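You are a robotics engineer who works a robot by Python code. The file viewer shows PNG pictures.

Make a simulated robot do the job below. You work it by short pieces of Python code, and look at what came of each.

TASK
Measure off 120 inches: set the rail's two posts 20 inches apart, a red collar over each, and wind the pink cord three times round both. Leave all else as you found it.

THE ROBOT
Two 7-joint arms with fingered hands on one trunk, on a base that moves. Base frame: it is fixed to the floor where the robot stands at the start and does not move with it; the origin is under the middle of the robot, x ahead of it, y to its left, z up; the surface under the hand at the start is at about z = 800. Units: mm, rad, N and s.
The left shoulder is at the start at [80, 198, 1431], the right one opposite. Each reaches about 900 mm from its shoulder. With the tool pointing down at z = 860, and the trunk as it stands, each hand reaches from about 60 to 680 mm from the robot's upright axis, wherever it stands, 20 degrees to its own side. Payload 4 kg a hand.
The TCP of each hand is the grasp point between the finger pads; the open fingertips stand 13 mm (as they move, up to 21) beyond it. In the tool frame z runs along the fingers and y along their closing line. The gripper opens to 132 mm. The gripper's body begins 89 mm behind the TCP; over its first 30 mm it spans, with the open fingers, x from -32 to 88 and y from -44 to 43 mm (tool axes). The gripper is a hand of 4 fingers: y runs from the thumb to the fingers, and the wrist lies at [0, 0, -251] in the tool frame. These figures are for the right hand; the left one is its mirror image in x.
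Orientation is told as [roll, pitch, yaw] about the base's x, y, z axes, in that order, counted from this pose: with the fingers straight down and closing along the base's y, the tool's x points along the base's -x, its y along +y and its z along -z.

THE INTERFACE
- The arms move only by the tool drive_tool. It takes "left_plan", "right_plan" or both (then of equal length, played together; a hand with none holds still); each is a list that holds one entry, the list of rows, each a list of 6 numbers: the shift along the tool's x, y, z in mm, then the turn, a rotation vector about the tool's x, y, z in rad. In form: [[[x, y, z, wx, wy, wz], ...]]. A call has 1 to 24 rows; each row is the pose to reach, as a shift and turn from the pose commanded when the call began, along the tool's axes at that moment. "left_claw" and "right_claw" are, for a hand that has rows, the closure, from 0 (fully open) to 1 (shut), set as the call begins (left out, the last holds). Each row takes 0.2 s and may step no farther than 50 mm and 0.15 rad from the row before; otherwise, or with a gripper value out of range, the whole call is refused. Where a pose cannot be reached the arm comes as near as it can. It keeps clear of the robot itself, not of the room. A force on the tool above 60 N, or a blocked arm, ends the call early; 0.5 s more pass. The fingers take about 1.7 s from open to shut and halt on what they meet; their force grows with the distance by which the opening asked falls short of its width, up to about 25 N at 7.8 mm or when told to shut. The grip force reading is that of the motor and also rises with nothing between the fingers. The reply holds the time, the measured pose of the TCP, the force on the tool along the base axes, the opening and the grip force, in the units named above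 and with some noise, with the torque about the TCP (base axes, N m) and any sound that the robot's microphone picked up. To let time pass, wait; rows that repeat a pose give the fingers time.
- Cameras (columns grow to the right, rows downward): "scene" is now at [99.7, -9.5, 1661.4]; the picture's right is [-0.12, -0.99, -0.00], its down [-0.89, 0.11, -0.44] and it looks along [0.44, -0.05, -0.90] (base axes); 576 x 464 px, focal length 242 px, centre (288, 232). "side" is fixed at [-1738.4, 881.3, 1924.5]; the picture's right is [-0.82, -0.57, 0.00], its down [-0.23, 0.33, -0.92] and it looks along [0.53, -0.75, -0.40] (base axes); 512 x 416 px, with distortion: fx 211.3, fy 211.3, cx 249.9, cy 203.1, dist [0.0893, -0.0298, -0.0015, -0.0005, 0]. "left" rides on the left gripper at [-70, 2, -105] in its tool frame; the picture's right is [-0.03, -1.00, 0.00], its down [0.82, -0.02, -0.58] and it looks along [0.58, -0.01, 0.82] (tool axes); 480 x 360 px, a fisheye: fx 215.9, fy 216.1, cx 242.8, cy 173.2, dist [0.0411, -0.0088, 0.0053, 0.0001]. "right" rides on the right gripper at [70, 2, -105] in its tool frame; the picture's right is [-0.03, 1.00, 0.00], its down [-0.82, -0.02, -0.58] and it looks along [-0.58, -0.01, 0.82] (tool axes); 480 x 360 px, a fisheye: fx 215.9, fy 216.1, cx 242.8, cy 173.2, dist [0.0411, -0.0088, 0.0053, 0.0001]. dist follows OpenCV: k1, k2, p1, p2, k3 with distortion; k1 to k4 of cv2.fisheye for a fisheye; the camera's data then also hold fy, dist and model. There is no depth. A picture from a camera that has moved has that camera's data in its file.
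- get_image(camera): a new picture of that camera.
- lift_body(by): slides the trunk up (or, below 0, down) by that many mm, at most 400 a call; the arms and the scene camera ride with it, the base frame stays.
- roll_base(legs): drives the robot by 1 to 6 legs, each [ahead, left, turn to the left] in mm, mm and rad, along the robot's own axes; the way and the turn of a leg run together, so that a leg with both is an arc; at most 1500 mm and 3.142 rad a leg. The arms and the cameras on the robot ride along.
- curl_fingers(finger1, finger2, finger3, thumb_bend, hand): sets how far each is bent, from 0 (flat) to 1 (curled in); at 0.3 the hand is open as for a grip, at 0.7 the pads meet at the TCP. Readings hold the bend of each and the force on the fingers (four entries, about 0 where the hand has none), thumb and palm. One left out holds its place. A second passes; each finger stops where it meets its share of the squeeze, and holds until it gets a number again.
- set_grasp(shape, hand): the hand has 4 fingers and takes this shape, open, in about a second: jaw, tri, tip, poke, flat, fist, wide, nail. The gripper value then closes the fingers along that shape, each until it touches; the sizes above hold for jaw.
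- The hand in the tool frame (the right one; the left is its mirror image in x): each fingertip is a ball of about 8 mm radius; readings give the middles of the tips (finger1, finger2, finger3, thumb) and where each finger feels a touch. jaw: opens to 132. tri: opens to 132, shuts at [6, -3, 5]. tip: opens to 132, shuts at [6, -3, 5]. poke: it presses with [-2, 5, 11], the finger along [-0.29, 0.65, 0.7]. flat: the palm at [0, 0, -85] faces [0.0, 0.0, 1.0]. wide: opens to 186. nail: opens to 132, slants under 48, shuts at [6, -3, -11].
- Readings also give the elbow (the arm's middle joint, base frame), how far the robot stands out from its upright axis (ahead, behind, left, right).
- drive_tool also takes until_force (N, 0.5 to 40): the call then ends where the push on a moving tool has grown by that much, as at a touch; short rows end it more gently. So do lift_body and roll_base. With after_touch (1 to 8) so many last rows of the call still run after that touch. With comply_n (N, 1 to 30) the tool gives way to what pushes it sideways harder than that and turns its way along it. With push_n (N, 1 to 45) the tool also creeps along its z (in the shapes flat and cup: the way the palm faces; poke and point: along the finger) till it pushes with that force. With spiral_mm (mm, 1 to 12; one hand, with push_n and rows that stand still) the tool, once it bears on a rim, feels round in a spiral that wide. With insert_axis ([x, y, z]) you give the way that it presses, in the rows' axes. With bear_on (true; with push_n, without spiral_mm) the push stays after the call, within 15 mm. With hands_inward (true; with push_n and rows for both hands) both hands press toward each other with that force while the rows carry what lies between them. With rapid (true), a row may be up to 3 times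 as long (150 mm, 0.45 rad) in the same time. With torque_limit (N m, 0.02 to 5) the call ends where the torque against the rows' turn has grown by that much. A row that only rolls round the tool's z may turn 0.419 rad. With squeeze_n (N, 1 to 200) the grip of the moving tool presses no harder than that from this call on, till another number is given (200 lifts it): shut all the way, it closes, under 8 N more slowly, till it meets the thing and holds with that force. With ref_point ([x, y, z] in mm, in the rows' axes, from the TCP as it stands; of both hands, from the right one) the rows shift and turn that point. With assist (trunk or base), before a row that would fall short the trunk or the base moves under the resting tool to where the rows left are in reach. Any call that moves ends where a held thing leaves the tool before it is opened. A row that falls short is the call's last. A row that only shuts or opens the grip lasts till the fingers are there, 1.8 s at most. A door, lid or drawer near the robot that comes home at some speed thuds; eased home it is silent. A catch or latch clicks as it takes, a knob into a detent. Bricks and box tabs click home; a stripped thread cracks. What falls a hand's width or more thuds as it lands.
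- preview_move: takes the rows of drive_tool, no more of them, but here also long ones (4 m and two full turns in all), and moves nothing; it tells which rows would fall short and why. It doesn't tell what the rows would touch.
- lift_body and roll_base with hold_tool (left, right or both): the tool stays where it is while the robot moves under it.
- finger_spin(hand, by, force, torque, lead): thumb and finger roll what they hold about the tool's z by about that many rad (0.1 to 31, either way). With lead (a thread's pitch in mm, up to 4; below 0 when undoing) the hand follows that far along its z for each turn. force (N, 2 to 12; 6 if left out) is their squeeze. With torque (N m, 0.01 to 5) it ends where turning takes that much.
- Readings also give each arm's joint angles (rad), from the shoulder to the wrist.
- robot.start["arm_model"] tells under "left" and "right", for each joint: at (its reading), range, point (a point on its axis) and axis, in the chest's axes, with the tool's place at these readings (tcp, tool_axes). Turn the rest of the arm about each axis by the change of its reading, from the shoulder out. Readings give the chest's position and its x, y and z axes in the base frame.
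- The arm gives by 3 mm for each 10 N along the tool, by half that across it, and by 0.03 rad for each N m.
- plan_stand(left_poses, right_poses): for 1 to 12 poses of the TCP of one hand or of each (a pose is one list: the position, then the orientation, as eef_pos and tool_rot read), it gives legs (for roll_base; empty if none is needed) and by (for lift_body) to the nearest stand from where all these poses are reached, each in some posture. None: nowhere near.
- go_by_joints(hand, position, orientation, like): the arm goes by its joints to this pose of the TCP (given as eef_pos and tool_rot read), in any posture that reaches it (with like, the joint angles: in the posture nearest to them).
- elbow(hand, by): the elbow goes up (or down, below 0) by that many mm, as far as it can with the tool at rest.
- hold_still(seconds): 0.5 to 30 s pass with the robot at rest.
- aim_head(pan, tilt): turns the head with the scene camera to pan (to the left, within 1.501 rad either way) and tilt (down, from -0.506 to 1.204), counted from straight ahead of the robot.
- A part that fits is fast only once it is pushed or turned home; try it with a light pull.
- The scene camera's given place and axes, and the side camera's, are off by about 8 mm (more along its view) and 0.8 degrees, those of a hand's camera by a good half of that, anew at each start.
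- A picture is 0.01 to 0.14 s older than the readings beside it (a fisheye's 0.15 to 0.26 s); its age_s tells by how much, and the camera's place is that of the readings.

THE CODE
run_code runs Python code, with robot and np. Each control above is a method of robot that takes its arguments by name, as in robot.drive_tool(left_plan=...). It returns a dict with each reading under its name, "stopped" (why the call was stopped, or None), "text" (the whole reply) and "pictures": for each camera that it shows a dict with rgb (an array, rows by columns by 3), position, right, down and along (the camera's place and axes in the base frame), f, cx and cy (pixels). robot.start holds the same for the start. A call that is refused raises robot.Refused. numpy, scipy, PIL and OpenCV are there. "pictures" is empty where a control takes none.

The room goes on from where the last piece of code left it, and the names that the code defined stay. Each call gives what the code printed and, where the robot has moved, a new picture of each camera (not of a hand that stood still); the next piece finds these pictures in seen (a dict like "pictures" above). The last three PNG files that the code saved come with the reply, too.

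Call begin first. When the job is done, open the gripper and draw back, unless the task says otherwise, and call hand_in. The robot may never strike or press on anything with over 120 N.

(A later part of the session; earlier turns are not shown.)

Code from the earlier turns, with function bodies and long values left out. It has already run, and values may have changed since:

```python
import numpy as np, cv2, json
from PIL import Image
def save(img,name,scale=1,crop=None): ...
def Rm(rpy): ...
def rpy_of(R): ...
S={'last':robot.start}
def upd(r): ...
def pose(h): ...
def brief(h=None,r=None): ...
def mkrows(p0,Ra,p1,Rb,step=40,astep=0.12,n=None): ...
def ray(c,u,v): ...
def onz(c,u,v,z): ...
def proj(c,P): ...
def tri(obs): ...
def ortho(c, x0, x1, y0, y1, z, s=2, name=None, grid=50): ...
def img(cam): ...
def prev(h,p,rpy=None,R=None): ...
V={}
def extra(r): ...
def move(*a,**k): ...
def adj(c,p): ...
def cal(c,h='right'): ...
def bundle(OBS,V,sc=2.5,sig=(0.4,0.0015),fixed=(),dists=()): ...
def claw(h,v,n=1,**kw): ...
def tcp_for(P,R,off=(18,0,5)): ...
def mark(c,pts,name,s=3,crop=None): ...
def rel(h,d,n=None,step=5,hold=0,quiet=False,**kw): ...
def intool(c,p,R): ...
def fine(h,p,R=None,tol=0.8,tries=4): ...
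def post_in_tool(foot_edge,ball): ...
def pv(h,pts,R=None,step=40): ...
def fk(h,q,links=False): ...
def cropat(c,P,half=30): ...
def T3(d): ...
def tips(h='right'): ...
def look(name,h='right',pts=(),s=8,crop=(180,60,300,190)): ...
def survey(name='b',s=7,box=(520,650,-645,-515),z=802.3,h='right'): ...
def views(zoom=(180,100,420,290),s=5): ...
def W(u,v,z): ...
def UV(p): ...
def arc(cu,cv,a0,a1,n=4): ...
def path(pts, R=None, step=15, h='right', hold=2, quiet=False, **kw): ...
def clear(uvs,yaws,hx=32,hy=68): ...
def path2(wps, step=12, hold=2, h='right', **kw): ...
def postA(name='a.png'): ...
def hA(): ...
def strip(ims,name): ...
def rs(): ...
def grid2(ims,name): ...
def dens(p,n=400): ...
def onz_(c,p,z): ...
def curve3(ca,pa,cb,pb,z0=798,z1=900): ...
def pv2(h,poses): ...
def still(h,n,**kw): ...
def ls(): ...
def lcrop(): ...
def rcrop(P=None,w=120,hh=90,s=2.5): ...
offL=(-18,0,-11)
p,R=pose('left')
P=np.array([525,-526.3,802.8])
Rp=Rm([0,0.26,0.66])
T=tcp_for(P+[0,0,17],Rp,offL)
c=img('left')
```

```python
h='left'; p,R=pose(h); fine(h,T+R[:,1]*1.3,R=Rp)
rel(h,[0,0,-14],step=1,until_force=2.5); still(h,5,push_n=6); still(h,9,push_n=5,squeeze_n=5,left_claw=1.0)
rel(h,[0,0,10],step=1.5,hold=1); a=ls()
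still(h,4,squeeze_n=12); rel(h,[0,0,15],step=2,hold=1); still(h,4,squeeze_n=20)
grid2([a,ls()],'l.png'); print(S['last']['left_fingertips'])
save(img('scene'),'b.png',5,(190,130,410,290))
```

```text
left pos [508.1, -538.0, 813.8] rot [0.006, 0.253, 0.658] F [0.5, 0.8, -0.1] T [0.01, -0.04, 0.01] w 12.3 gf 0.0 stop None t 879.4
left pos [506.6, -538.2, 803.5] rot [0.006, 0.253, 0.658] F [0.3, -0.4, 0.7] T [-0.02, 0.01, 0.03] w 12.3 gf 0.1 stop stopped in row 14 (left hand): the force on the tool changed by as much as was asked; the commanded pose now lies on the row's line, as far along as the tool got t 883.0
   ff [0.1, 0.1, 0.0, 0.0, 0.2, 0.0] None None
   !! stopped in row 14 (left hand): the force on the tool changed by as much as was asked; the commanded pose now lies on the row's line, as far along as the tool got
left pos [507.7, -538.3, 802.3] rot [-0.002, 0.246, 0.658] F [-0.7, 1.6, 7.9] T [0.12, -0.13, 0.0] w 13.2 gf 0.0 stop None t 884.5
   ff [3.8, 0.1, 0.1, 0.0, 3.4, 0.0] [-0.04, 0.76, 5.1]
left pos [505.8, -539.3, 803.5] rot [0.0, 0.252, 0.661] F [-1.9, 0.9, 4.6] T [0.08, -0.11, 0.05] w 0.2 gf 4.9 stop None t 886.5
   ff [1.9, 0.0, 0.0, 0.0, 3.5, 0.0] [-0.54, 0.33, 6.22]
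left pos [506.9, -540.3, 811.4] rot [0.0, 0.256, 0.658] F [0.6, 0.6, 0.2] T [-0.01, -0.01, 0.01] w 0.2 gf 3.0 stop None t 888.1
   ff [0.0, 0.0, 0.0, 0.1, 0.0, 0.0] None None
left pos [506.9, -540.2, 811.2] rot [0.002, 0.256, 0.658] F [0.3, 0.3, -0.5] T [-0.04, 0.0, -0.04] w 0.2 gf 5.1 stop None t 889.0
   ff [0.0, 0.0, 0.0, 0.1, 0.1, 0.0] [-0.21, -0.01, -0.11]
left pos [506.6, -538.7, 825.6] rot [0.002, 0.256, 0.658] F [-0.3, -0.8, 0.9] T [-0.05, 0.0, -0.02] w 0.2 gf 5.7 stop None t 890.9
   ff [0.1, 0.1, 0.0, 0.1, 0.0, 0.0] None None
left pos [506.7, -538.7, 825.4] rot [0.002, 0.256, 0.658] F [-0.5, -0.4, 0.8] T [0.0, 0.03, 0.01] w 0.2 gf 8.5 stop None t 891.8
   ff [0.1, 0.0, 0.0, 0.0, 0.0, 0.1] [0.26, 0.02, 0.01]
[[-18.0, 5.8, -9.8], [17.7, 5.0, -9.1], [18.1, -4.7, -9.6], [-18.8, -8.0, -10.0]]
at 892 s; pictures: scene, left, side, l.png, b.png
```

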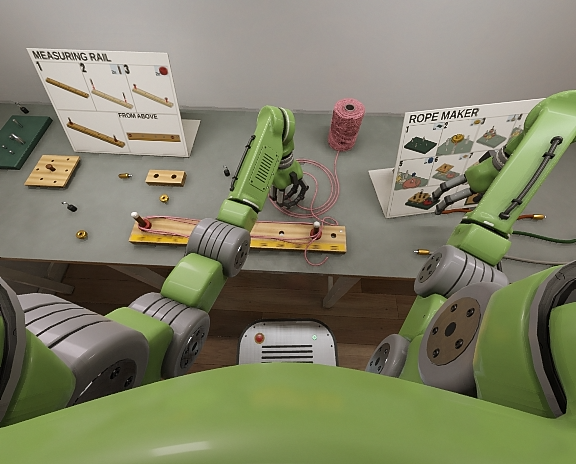

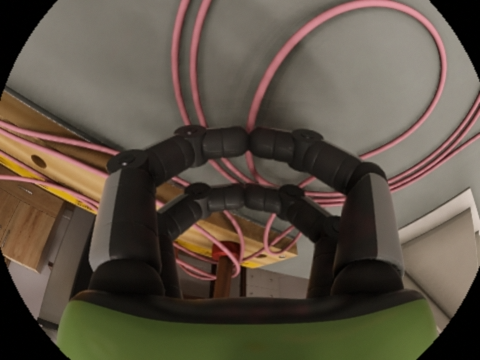

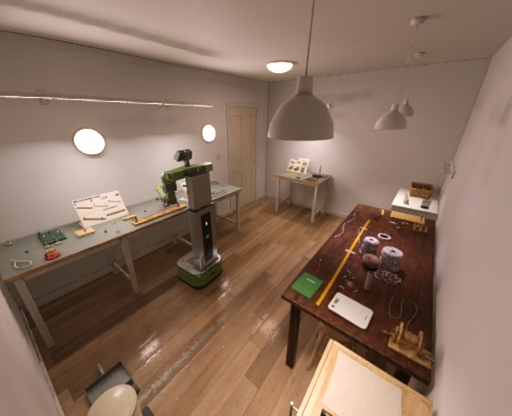

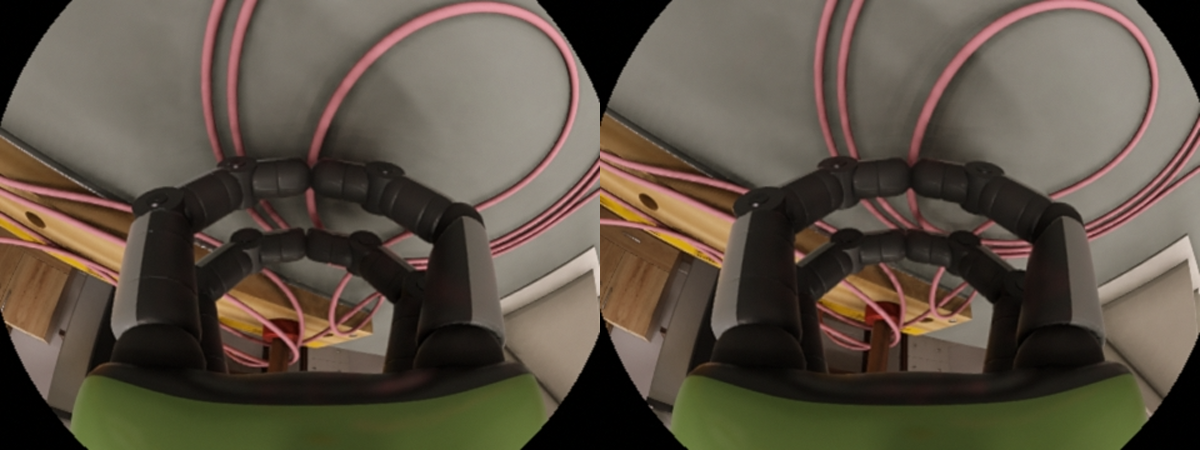

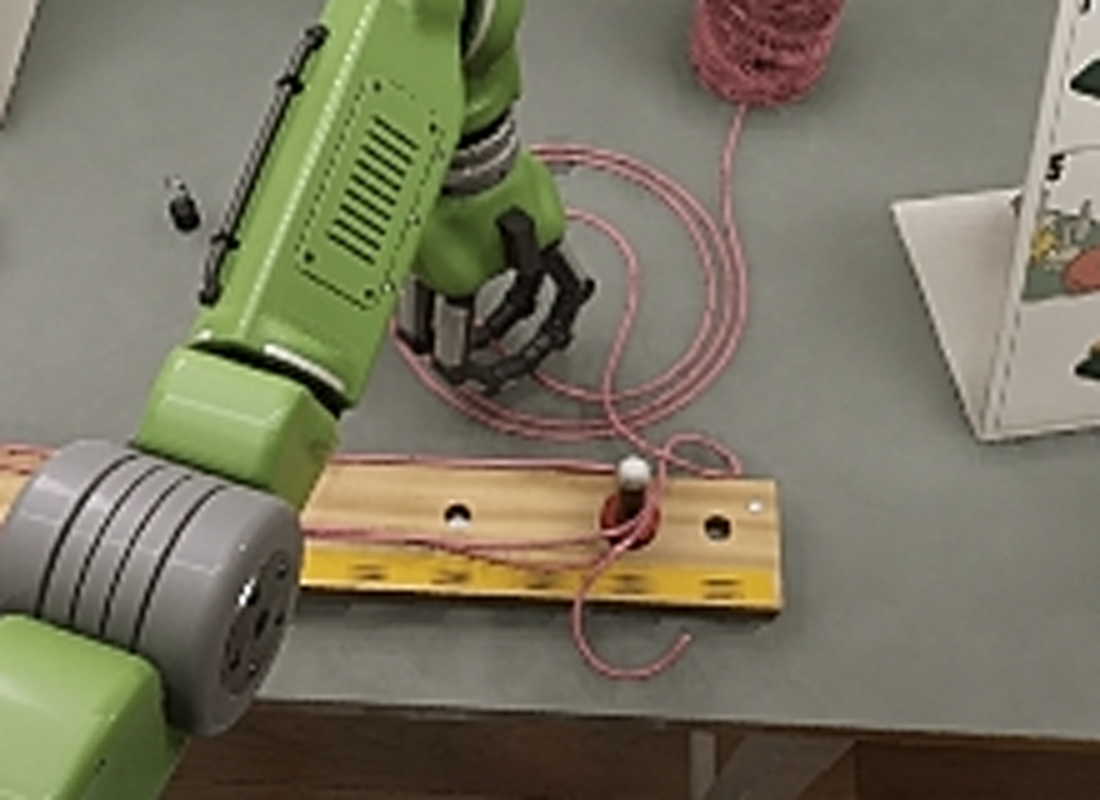

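```python
r=upd(robot.lift_body(by=50)); a=ls()
move('left',[495,-560,885],R=Rm([0,0.15,1.0]),step=6,hold=1)
r=upd(robot.lift_body(by=50)); brief()
print(pv2('right',[([420,-900,1000],Rm([0,0,1.45]))]))
move('right',[420,-900,1000],R=Rm([0,0,1.45]),step=20,hold=2,right_claw=0.0)
grid2([ls(),rs()],'l.png'); print(S['last']['left_joint angles'],S['last']['right_joint angles'],S['last']['chest position'])
save(img('scene'),'b.png',5,(190,130,410,290))
```

```text
left pos [495.0, -561.0, 886.2] rot [0.004, 0.153, 0.994] F [-0.1, -0.4, -0.8] T [0.0, 0.01, -0.01] w 0.2 gf 8.8 stop None t 894.4
left pos [495.1, -561.5, 934.9] rot [0.008, 0.151, 1.002] F [-0.6, 0.7, 0.5] T [-0.01, 0.01, -0.01] w 0.2 gf 8.9 stop None t 895.7
right pos [417.5, -963.2, 1043.1] rot [-0.002, -0.001, -0.007] F [0.4, -0.2, -0.9] T [0.02, 0.03, 0.01] w 88.7 gf 0.1 stop None t 895.7
every row is in reach
right fingertips at the last pose, as now bent (base frame): [[365.0, -910.0, 996.0], [369.0, -875.0, 996.0], [477.0, -888.0, 996.0], [472.0, -924.0, 995.0]]
right pos [420.7, -897.7, 1001.5] rot [0.002, -0.001, 1.455] F [0.1, 0.0, -0.2] T [0.0, 0.0, -0.01] w 132.1 gf 0.0 stop None t 898.9
[-0.44, 0.161, 0.899, 0.862, 2.299, 2.525, -1.082] [0.487, -0.382, 1.534, 0.915, 1.314, -2.882, -2.194] [-5.0, -521.1, 1331.9]
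at 899 s; pictures: scene, right, left, side, l.png, b.png
```

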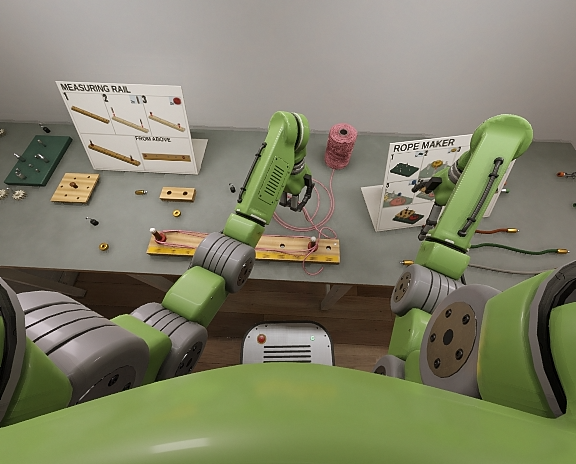

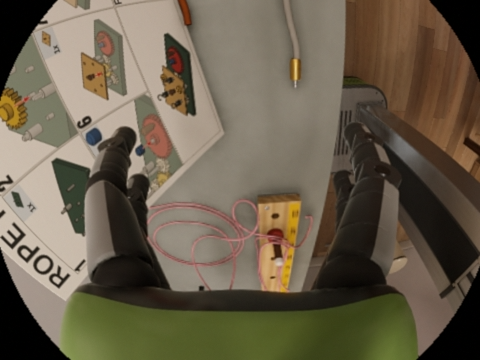

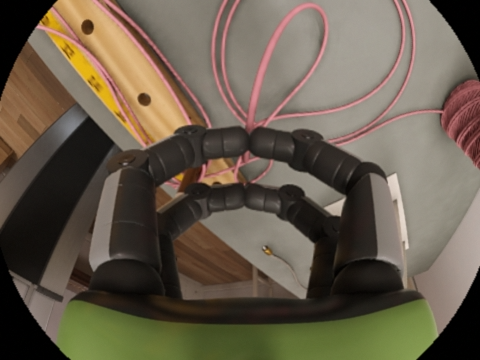

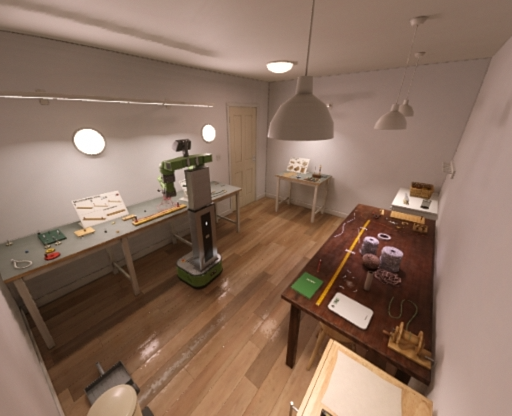

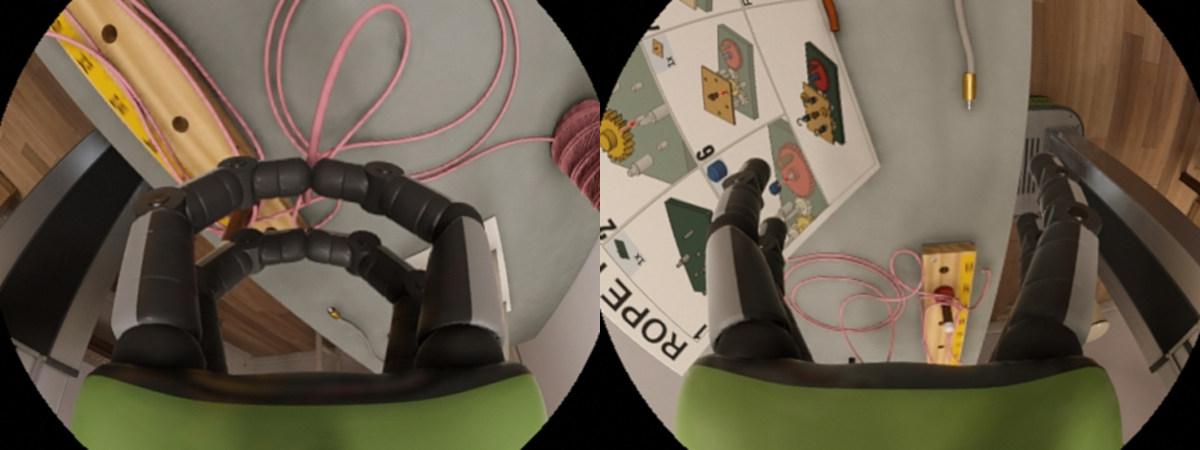

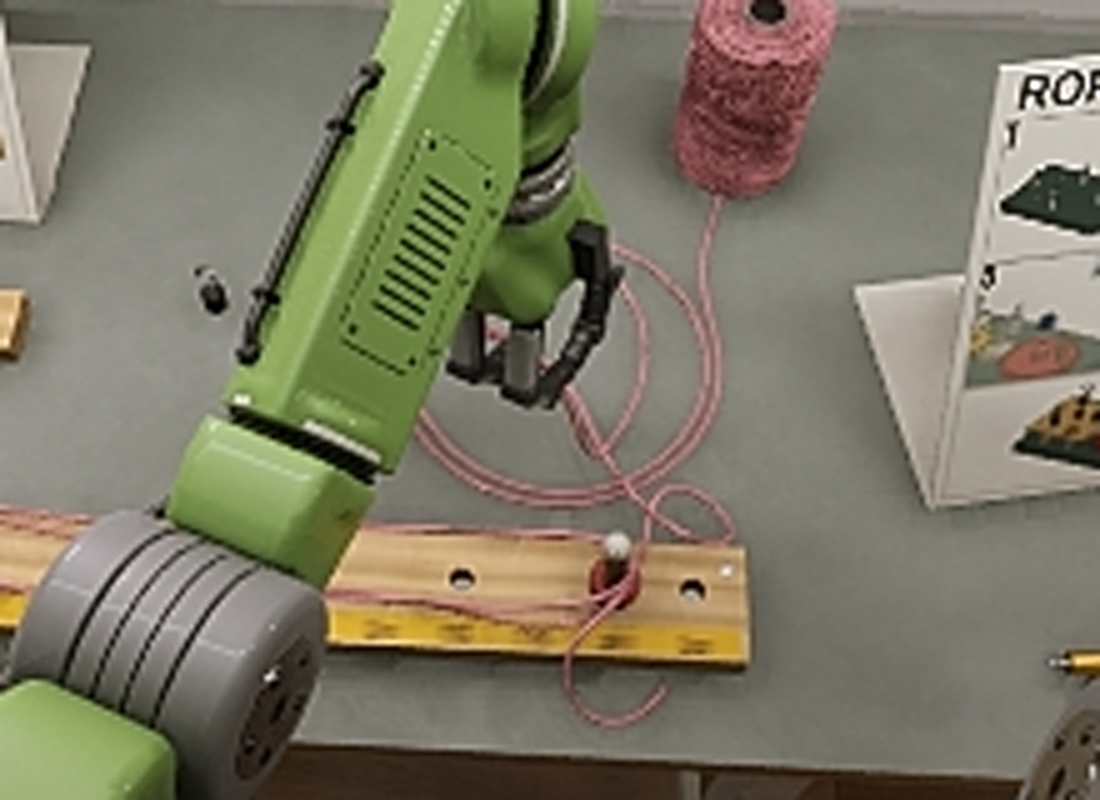

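```python
Ro=Rm([0,-0.45,1.5]); print(pv2('right',[([410,-860,935],Ro)]))
move('right',[410,-860,935],R=Ro,step=15,hold=2)
print(pv2('left',[([440,-600,925],Rm([0,0.05,1.4])),([380,-620,920],Rm([0,0,1.55])),([305,-620,920],Rm([0,0,1.55])),([305,-610,850],Rm([0,0,1.55])),([330,-500,850],Rm([0,0,1.0]))]))
save(img('right'),'r.png',2.5)
```

```text
every row is in reach
right fingertips at the last pose, as now bent (base frame): [[336.0, -870.0, 922.0], [338.0, -838.0, 937.0], [486.0, -849.0, 938.0], [483.0, -882.0, 921.0]]
right pos [410.6, -861.7, 935.5] rot [-0.001, -0.449, 1.497] F [0.1, 0.5, -0.2] T [0.0, -0.02, -0.01] w 132.1 gf 0.0 stop None t 900.7
every row is in reach
left fingertips at the last pose, as now bent (base frame): [[336.0, -482.0, 859.0], [317.0, -512.0, 859.0], [325.0, -518.0, 859.0], [347.0, -489.0, 859.0]]
at 901 s; pictures: scene, right, side, r.png
```

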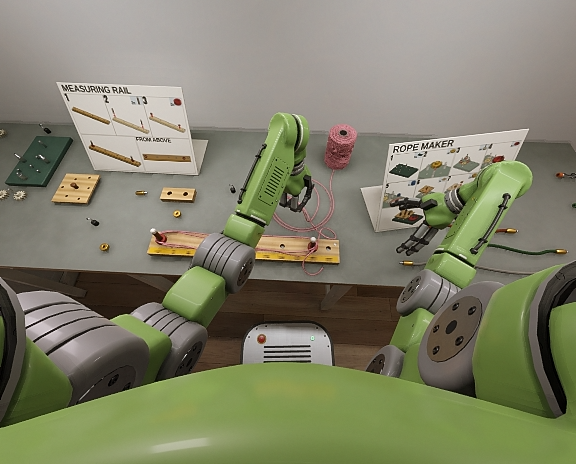

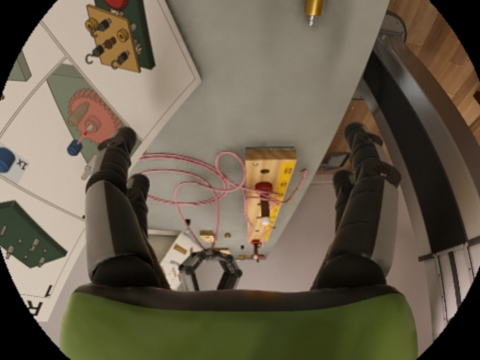

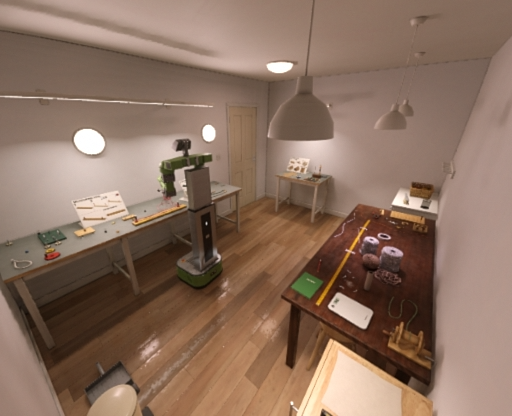

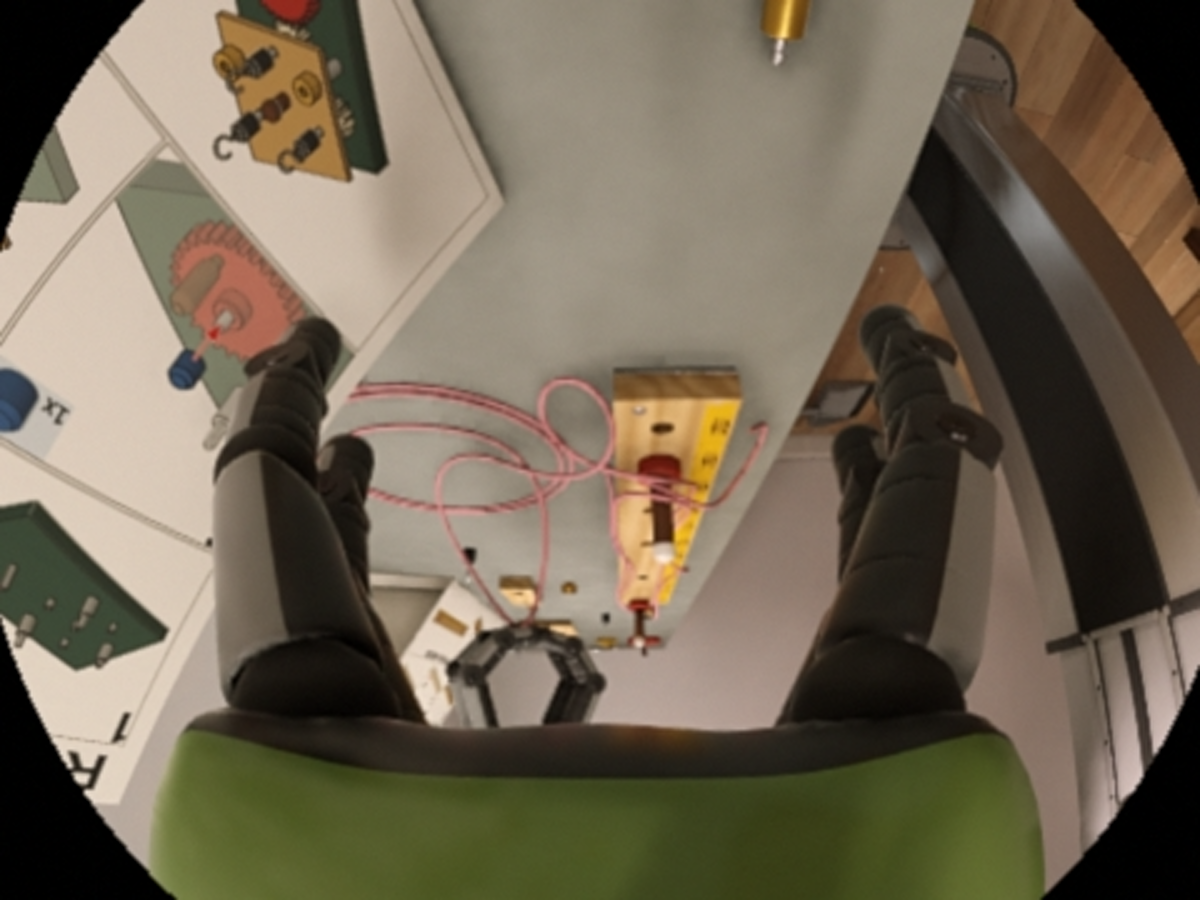

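```python
def rz(crop=(130,130,330,290),s=3):
    c=img('right'); V['r']=c; a=np.asarray(c['rgb']).astype(np.uint8)[crop[1]:crop[3],crop[0]:crop[2]]
    return cv2.resize(a[::-1,::-1],None,fx=s,fy=s,interpolation=cv2.INTER_CUBIC)
def sz(crop=(230,170,380,290),s=4):
    c=img('scene'); V['s']=c; a=np.asarray(c['rgb']).astype(np.uint8)[crop[1]:crop[3],crop[0]:crop[2]]
    return cv2.resize(a,None,fx=s,fy=s,interpolation=cv2.INTER_CUBIC)
move('left',[440,-615,925],R=Rm([0,0.05,1.35]),step=6,hold=2); a=[rz(),sz()]
move('left',[385,-635,922],R=Rm([0,0,1.5]),step=6,hold=2); a+=[rz(),sz()]
Image.fromarray(np.vstack([np.hstack(a[:2]),np.hstack(a[2:])])).save('g.png')
save(img('left'),'l.png',2)
```

```text
left pos [439.9, -614.6, 924.0] rot [-0.003, 0.052, 1.346] F [0.5, -0.1, 0.4] T [-0.03, -0.03, 0.01] w 0.2 gf 9.3 stop None t 903.8
left pos [383.9, -634.7, 922.6] rot [0.0, 0.002, 1.502] F [0.2, -0.3, 1.0] T [0.0, -0.01, -0.03] w 0.2 gf 9.2 stop None t 906.7
at 907 s; pictures: scene, left, side, g.png, l.png
```

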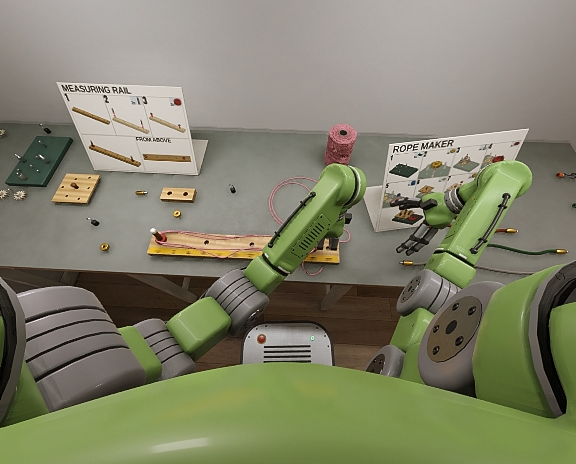

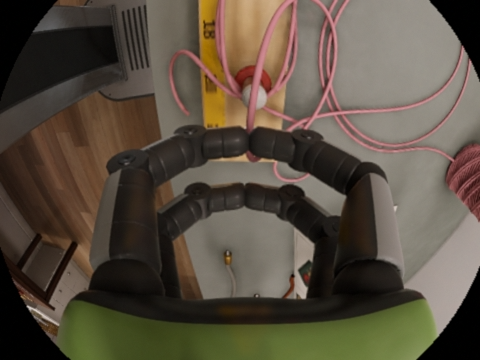

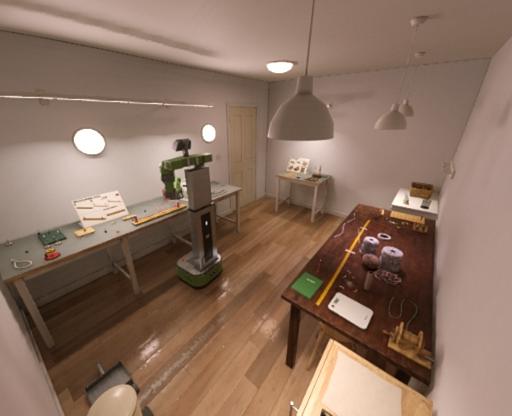

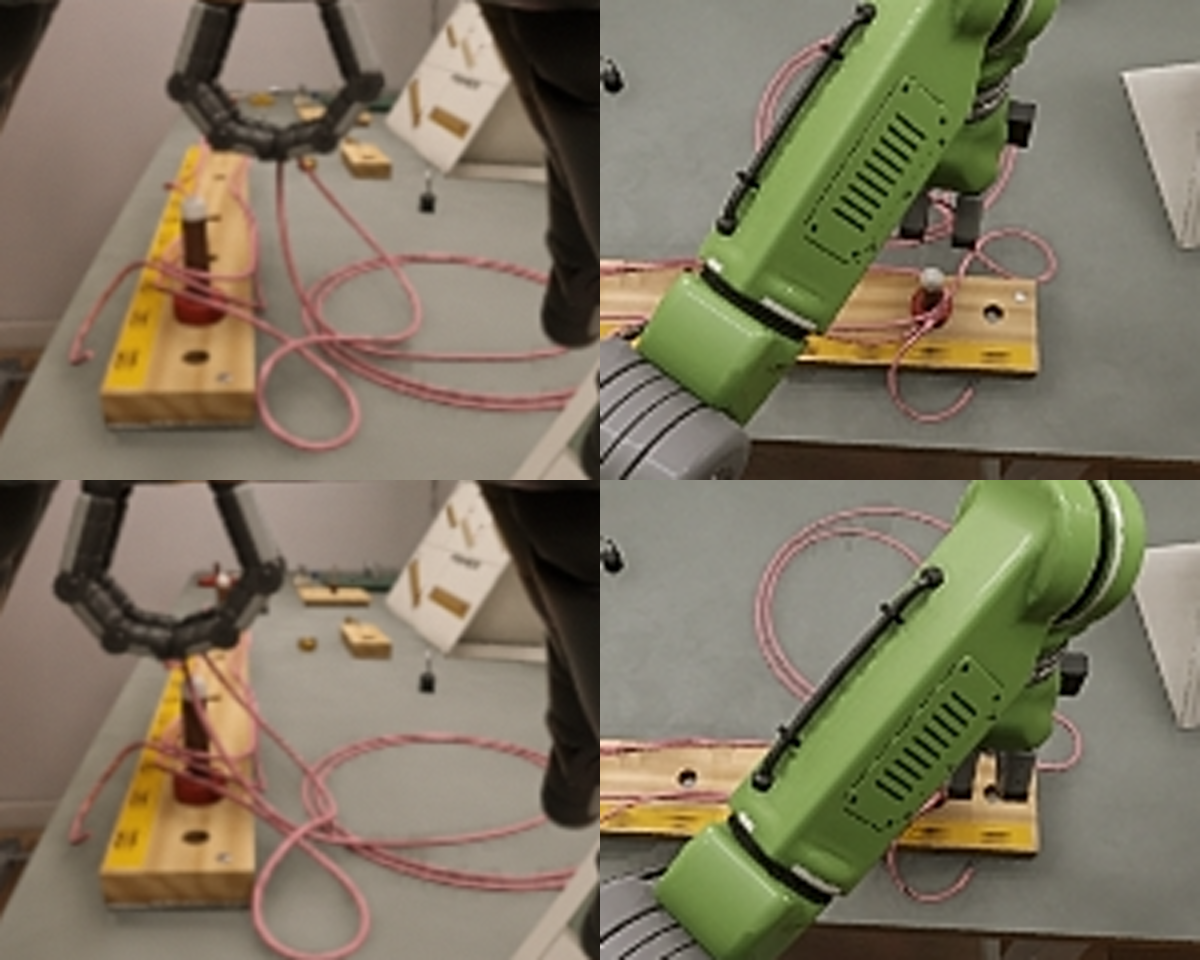

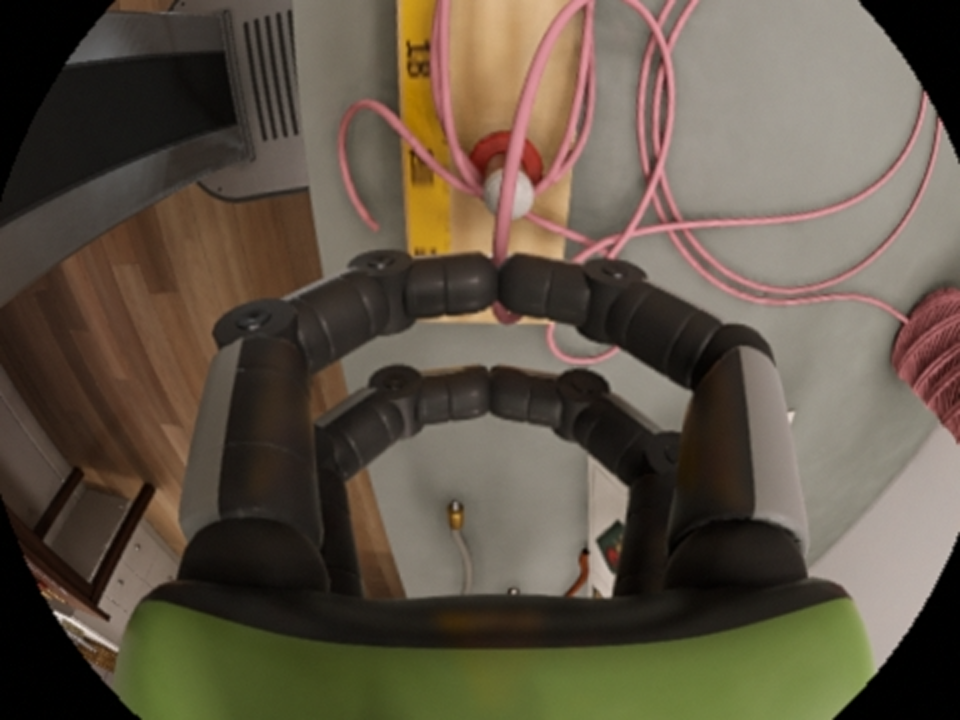

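```python
move('left',[305,-625,918],R=Rm([0,0,1.5]),step=6,hold=2); a=[rz(),sz()]; b=ls()
move('left',[305,-612,865],R=Rm([0,0,1.45]),step=5,hold=2,until_force=4); a+=[rz(),sz()]
Image.fromarray(np.vstack([np.hstack(a[:2]),np.hstack(a[2:])])).save('g.png')
grid2([b,ls()],'l.png')
```

```text
left pos [305.4, -625.3, 918.9] rot [-0.001, 0.001, 1.501] F [-0.9, 0.8, 0.4] T [-0.01, 0.02, 0.03] w 0.2 gf 8.6 stop None t 909.9
left pos [305.9, -611.4, 864.1] rot [-0.002, -0.006, 1.449] F [0.0, -0.3, 0.3] T [0.02, -0.01, -0.01] w 0.2 gf 9.5 stop None t 912.9
at 913 s; pictures: scene, left, side, g.png, l.png
```

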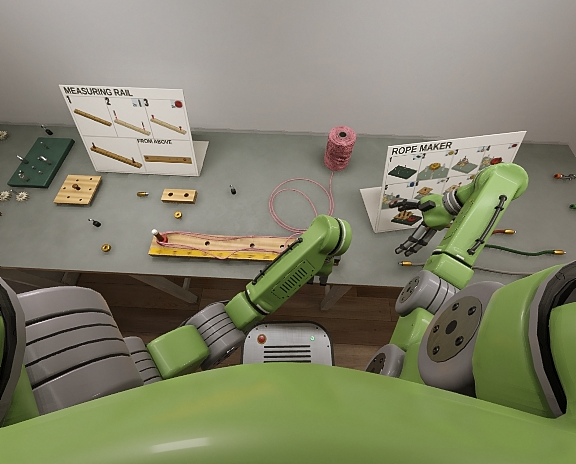

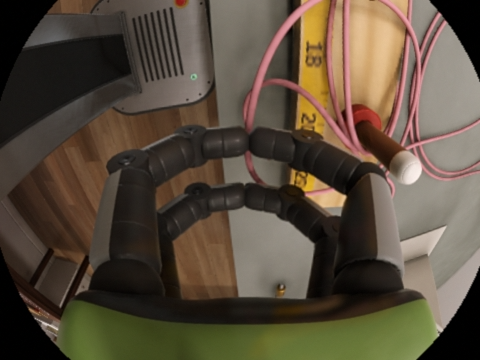

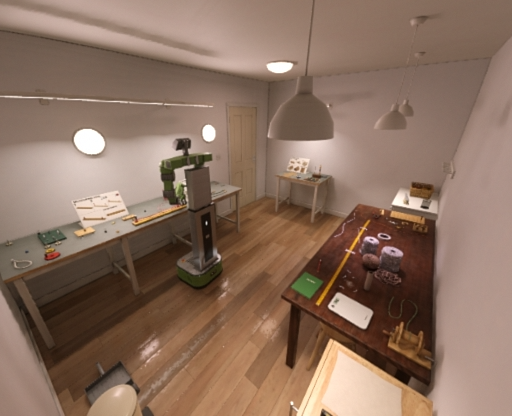

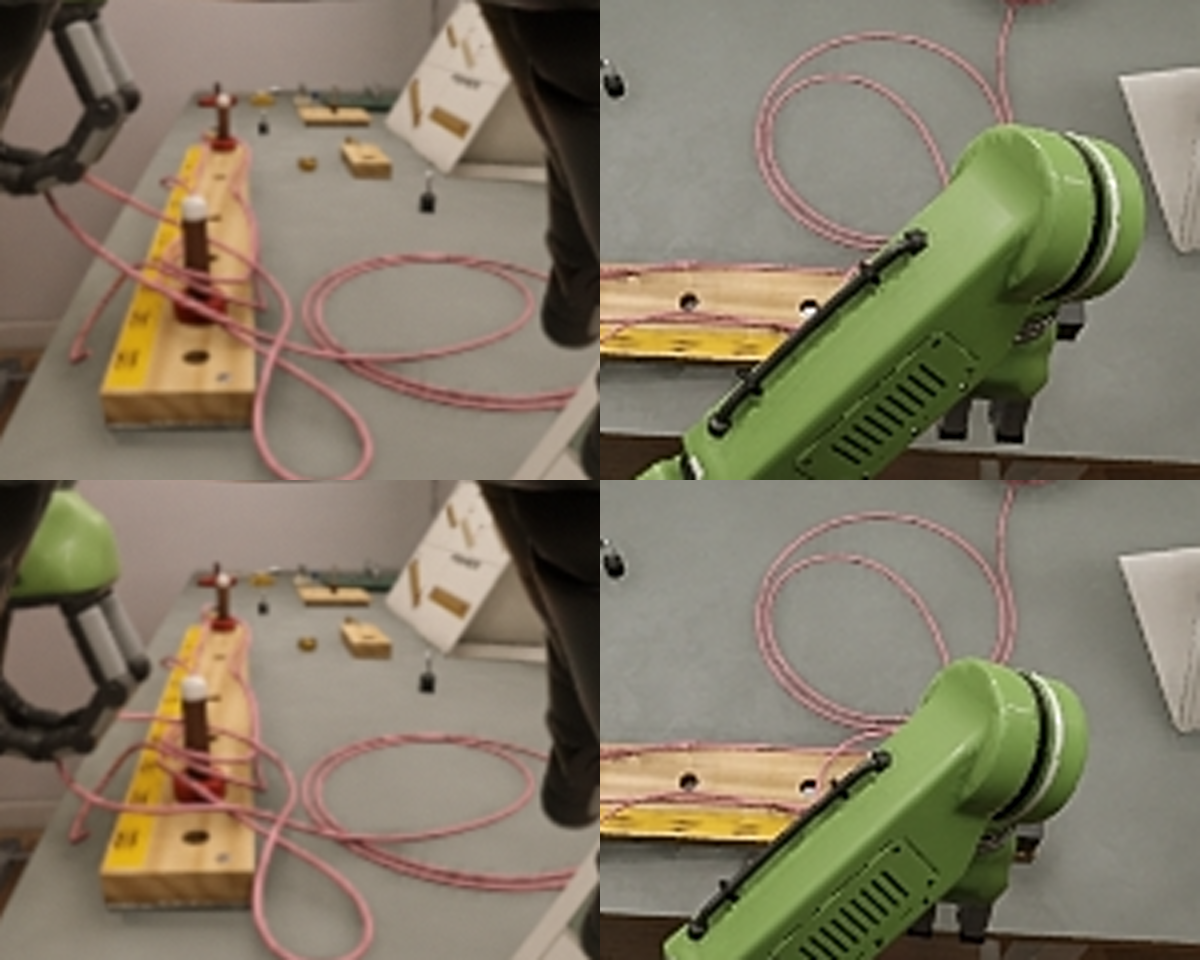

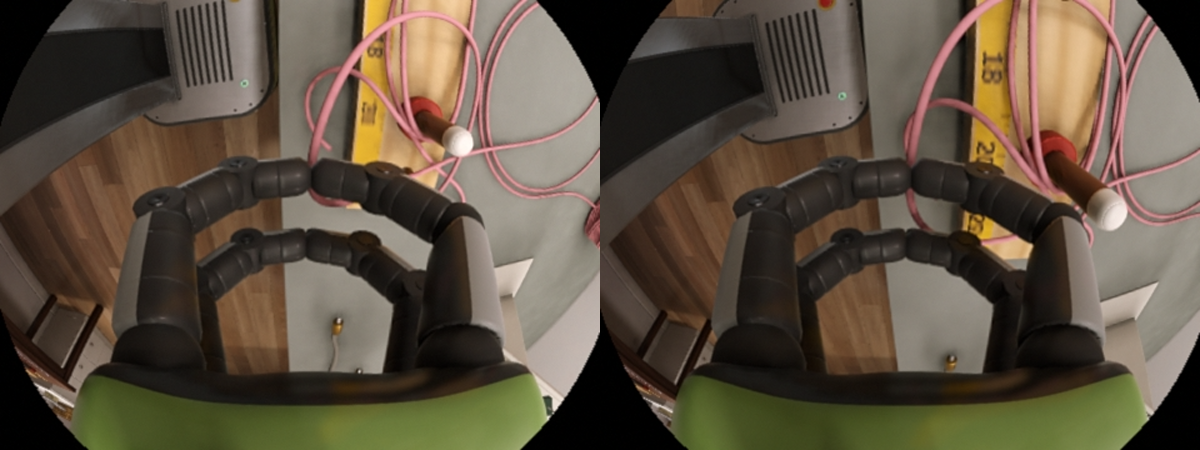

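```python
print(UV(pose('left')[0]))
path2([(60,-90,880,1.25)],step=6,h='left'); a=[rz((170,130,320,250),4),sz()]
path2([(140,-55,885,0.7)],step=6,h='left'); a+=[rz((170,130,320,250),4),sz()]
Image.fromarray(np.vstack([np.hstack(a[:2]),np.hstack(a[2:])])).save('g.png')
save(img('left'),'l.png',2); print(S['last']['left_joint angles'],S['last']['chest position'])
```

```text
[ -6.55 -86.46]
min clearance 10
uv [ 60. -89.] z 881.7 meanF [-0.13, 0.11, 0.07] gf 8.5 t 916.5
min clearance 26
uv [140. -56.] z 883.6 meanF [0.59, -0.22, -0.03] gf 8.9 t 920.0
[-0.492, -0.653, 1.131, 1.401, 2.232, 2.405, -1.295] [-5.9, -519.5, 1343.3]
at 920 s; pictures: scene, left, side, g.png, l.png
```

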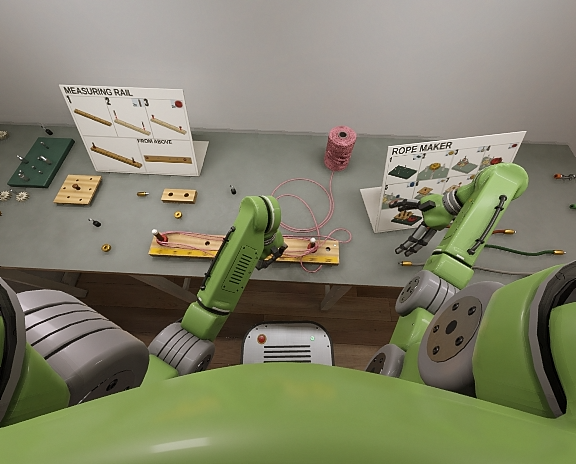

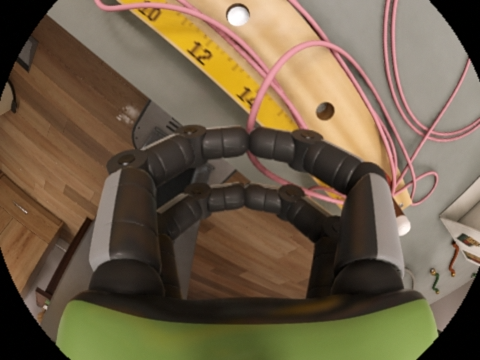

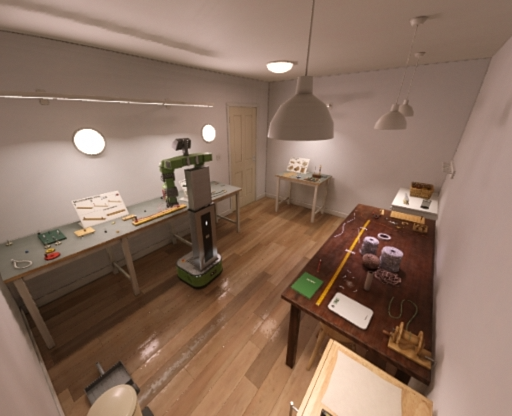

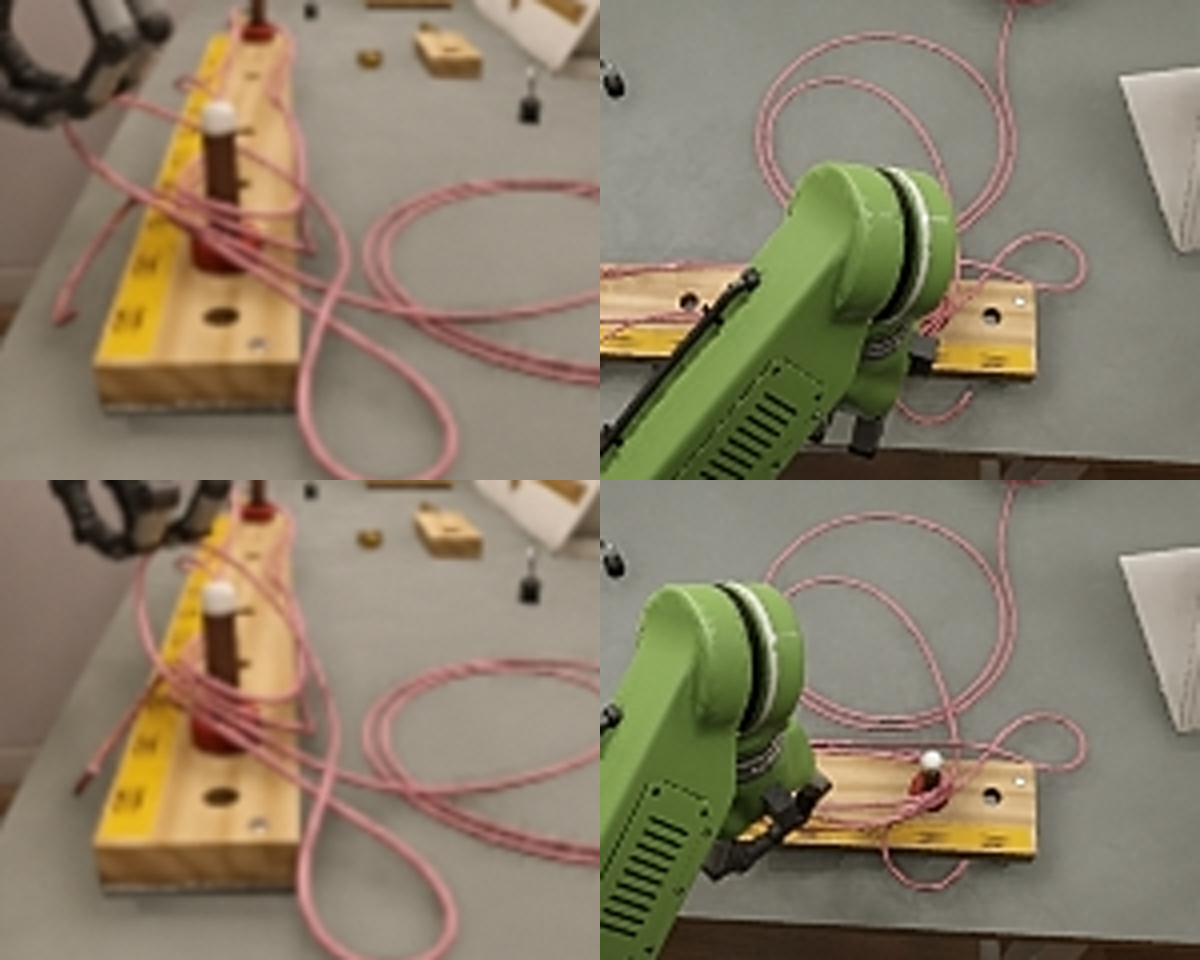

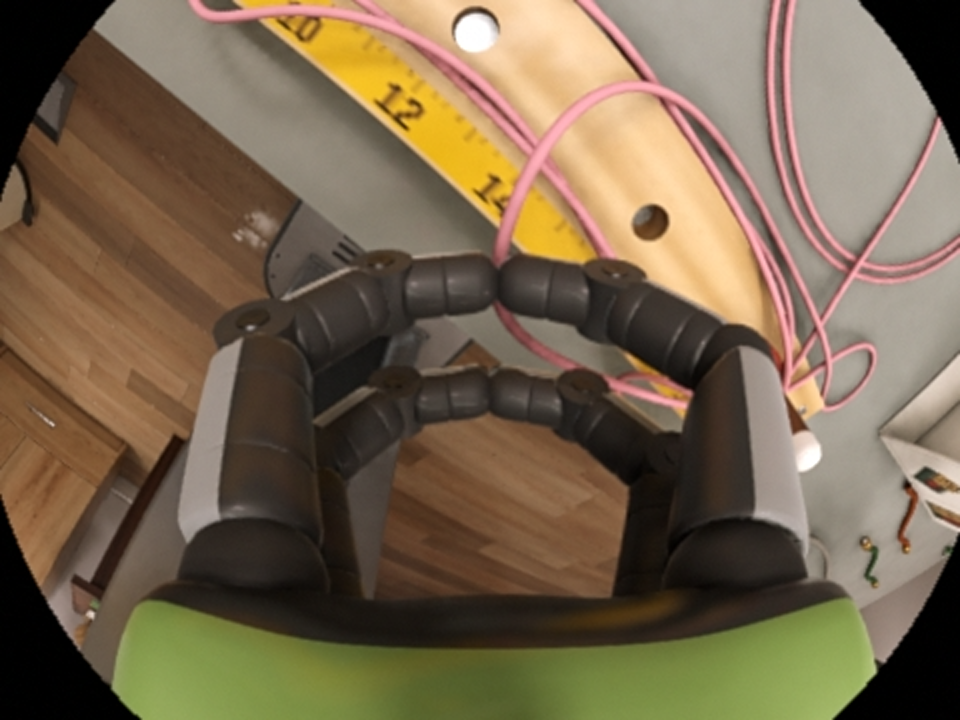

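```python
path2([(230,-35,885,0.2)],step=6,h='left'); a=[rz((150,130,300,250),4),sz()]
path2([(300,-25,885,-0.06)],step=6,h='left'); a+=[rz((150,130,300,250),4),sz()]
Image.fromarray(np.vstack([np.hstack(a[:2]),np.hstack(a[2:])])).save('g.png')
save(img('left'),'l.png',2); print(S['last']['left_joint angles'],S['last']['chest position'])
```

```text
min clearance 73
uv [230. -34.] z 885.8 meanF [0.18, -0.03, 0.19] gf 8.7 t 923.7
min clearance 131
uv [301. -26.] z 883.6 meanF [0.3, 0.11, 0.13] gf 9.4 t 926.6
[0.04, -0.757, 1.326, 1.243, 2.325, 2.264, -2.485] [-5.9, -519.2, 1343.3]
at 927 s; pictures: scene, left, side, g.png, l.png
```

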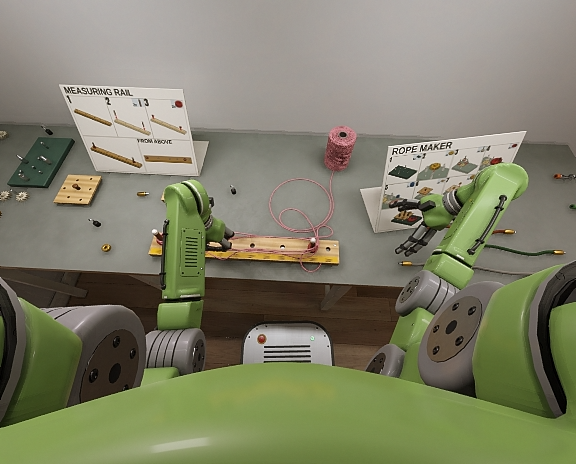

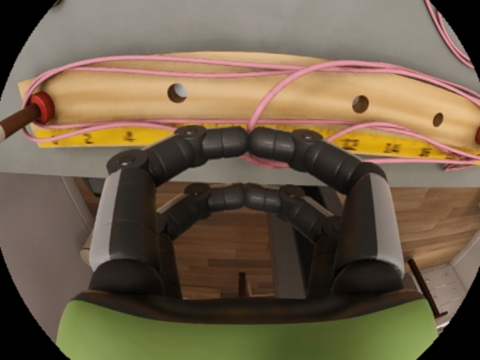

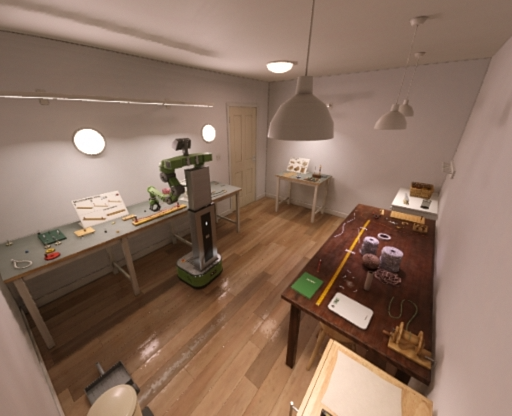

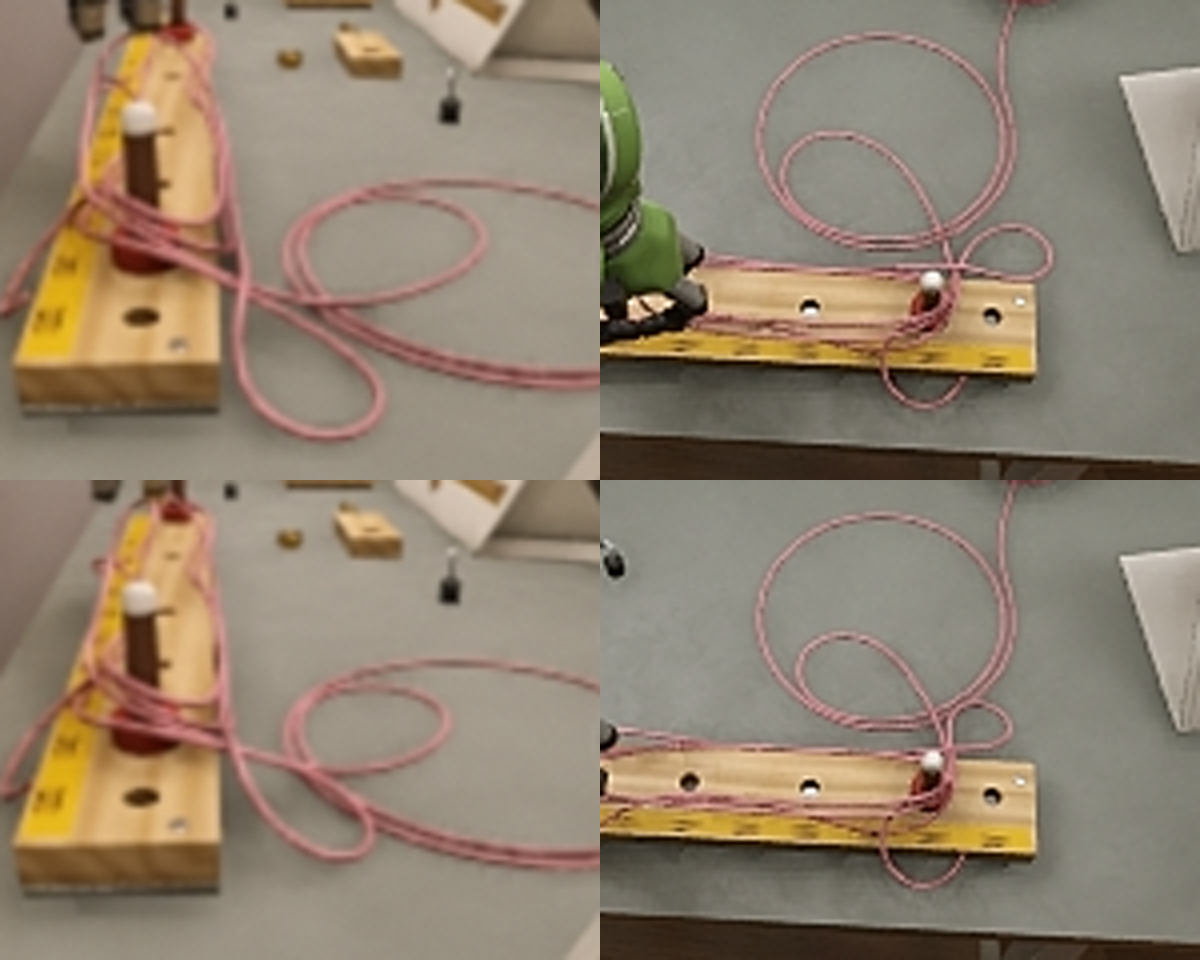

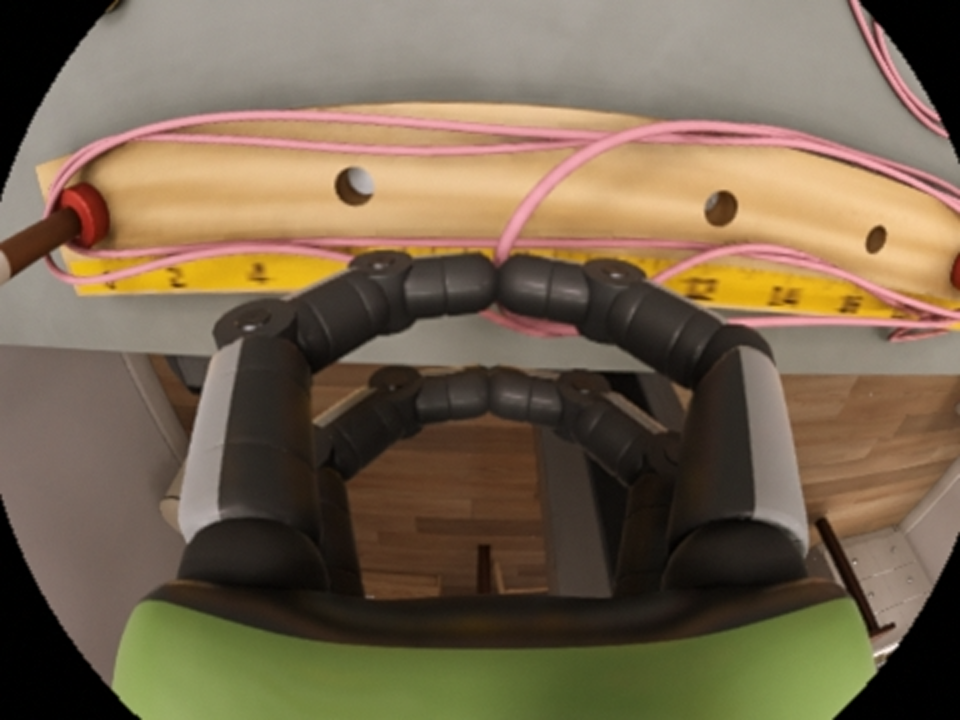

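```python
path2([(350,-22,890,-0.06)],step=5,h='left'); a=[rz((150,130,300,250),4),sz()]
path2([(400,-20,900,-0.06)],step=5,h='left'); a+=[rz((150,130,300,250),4),sz()]
Image.fromarray(np.vstack([np.hstack(a[:2]),np.hstack(a[2:])])).save('g.png')
save(img('left'),'l.png',2); print(S['last']['left_joint angles'],S['last']['chest position'])
```

```text
min clearance 81
   !! stopped in row 8 (left hand): the arm was blocked (arm near the robot's body); the commanded pose is now the measured one
uv [333. -23.] z 888.9 meanF None gf 8.8 t 929.0
min clearance 31
uv [398. -21.] z 900.6 meanF [0.19, -0.15, 0.08] gf 8.7 t 932.8
[0.326, -0.641, 1.384, 1.119, 2.25, 2.374, -2.854] [-6.2, -519.8, 1333.0]
at 933 s; pictures: scene, left, side, g.png, l.png
```

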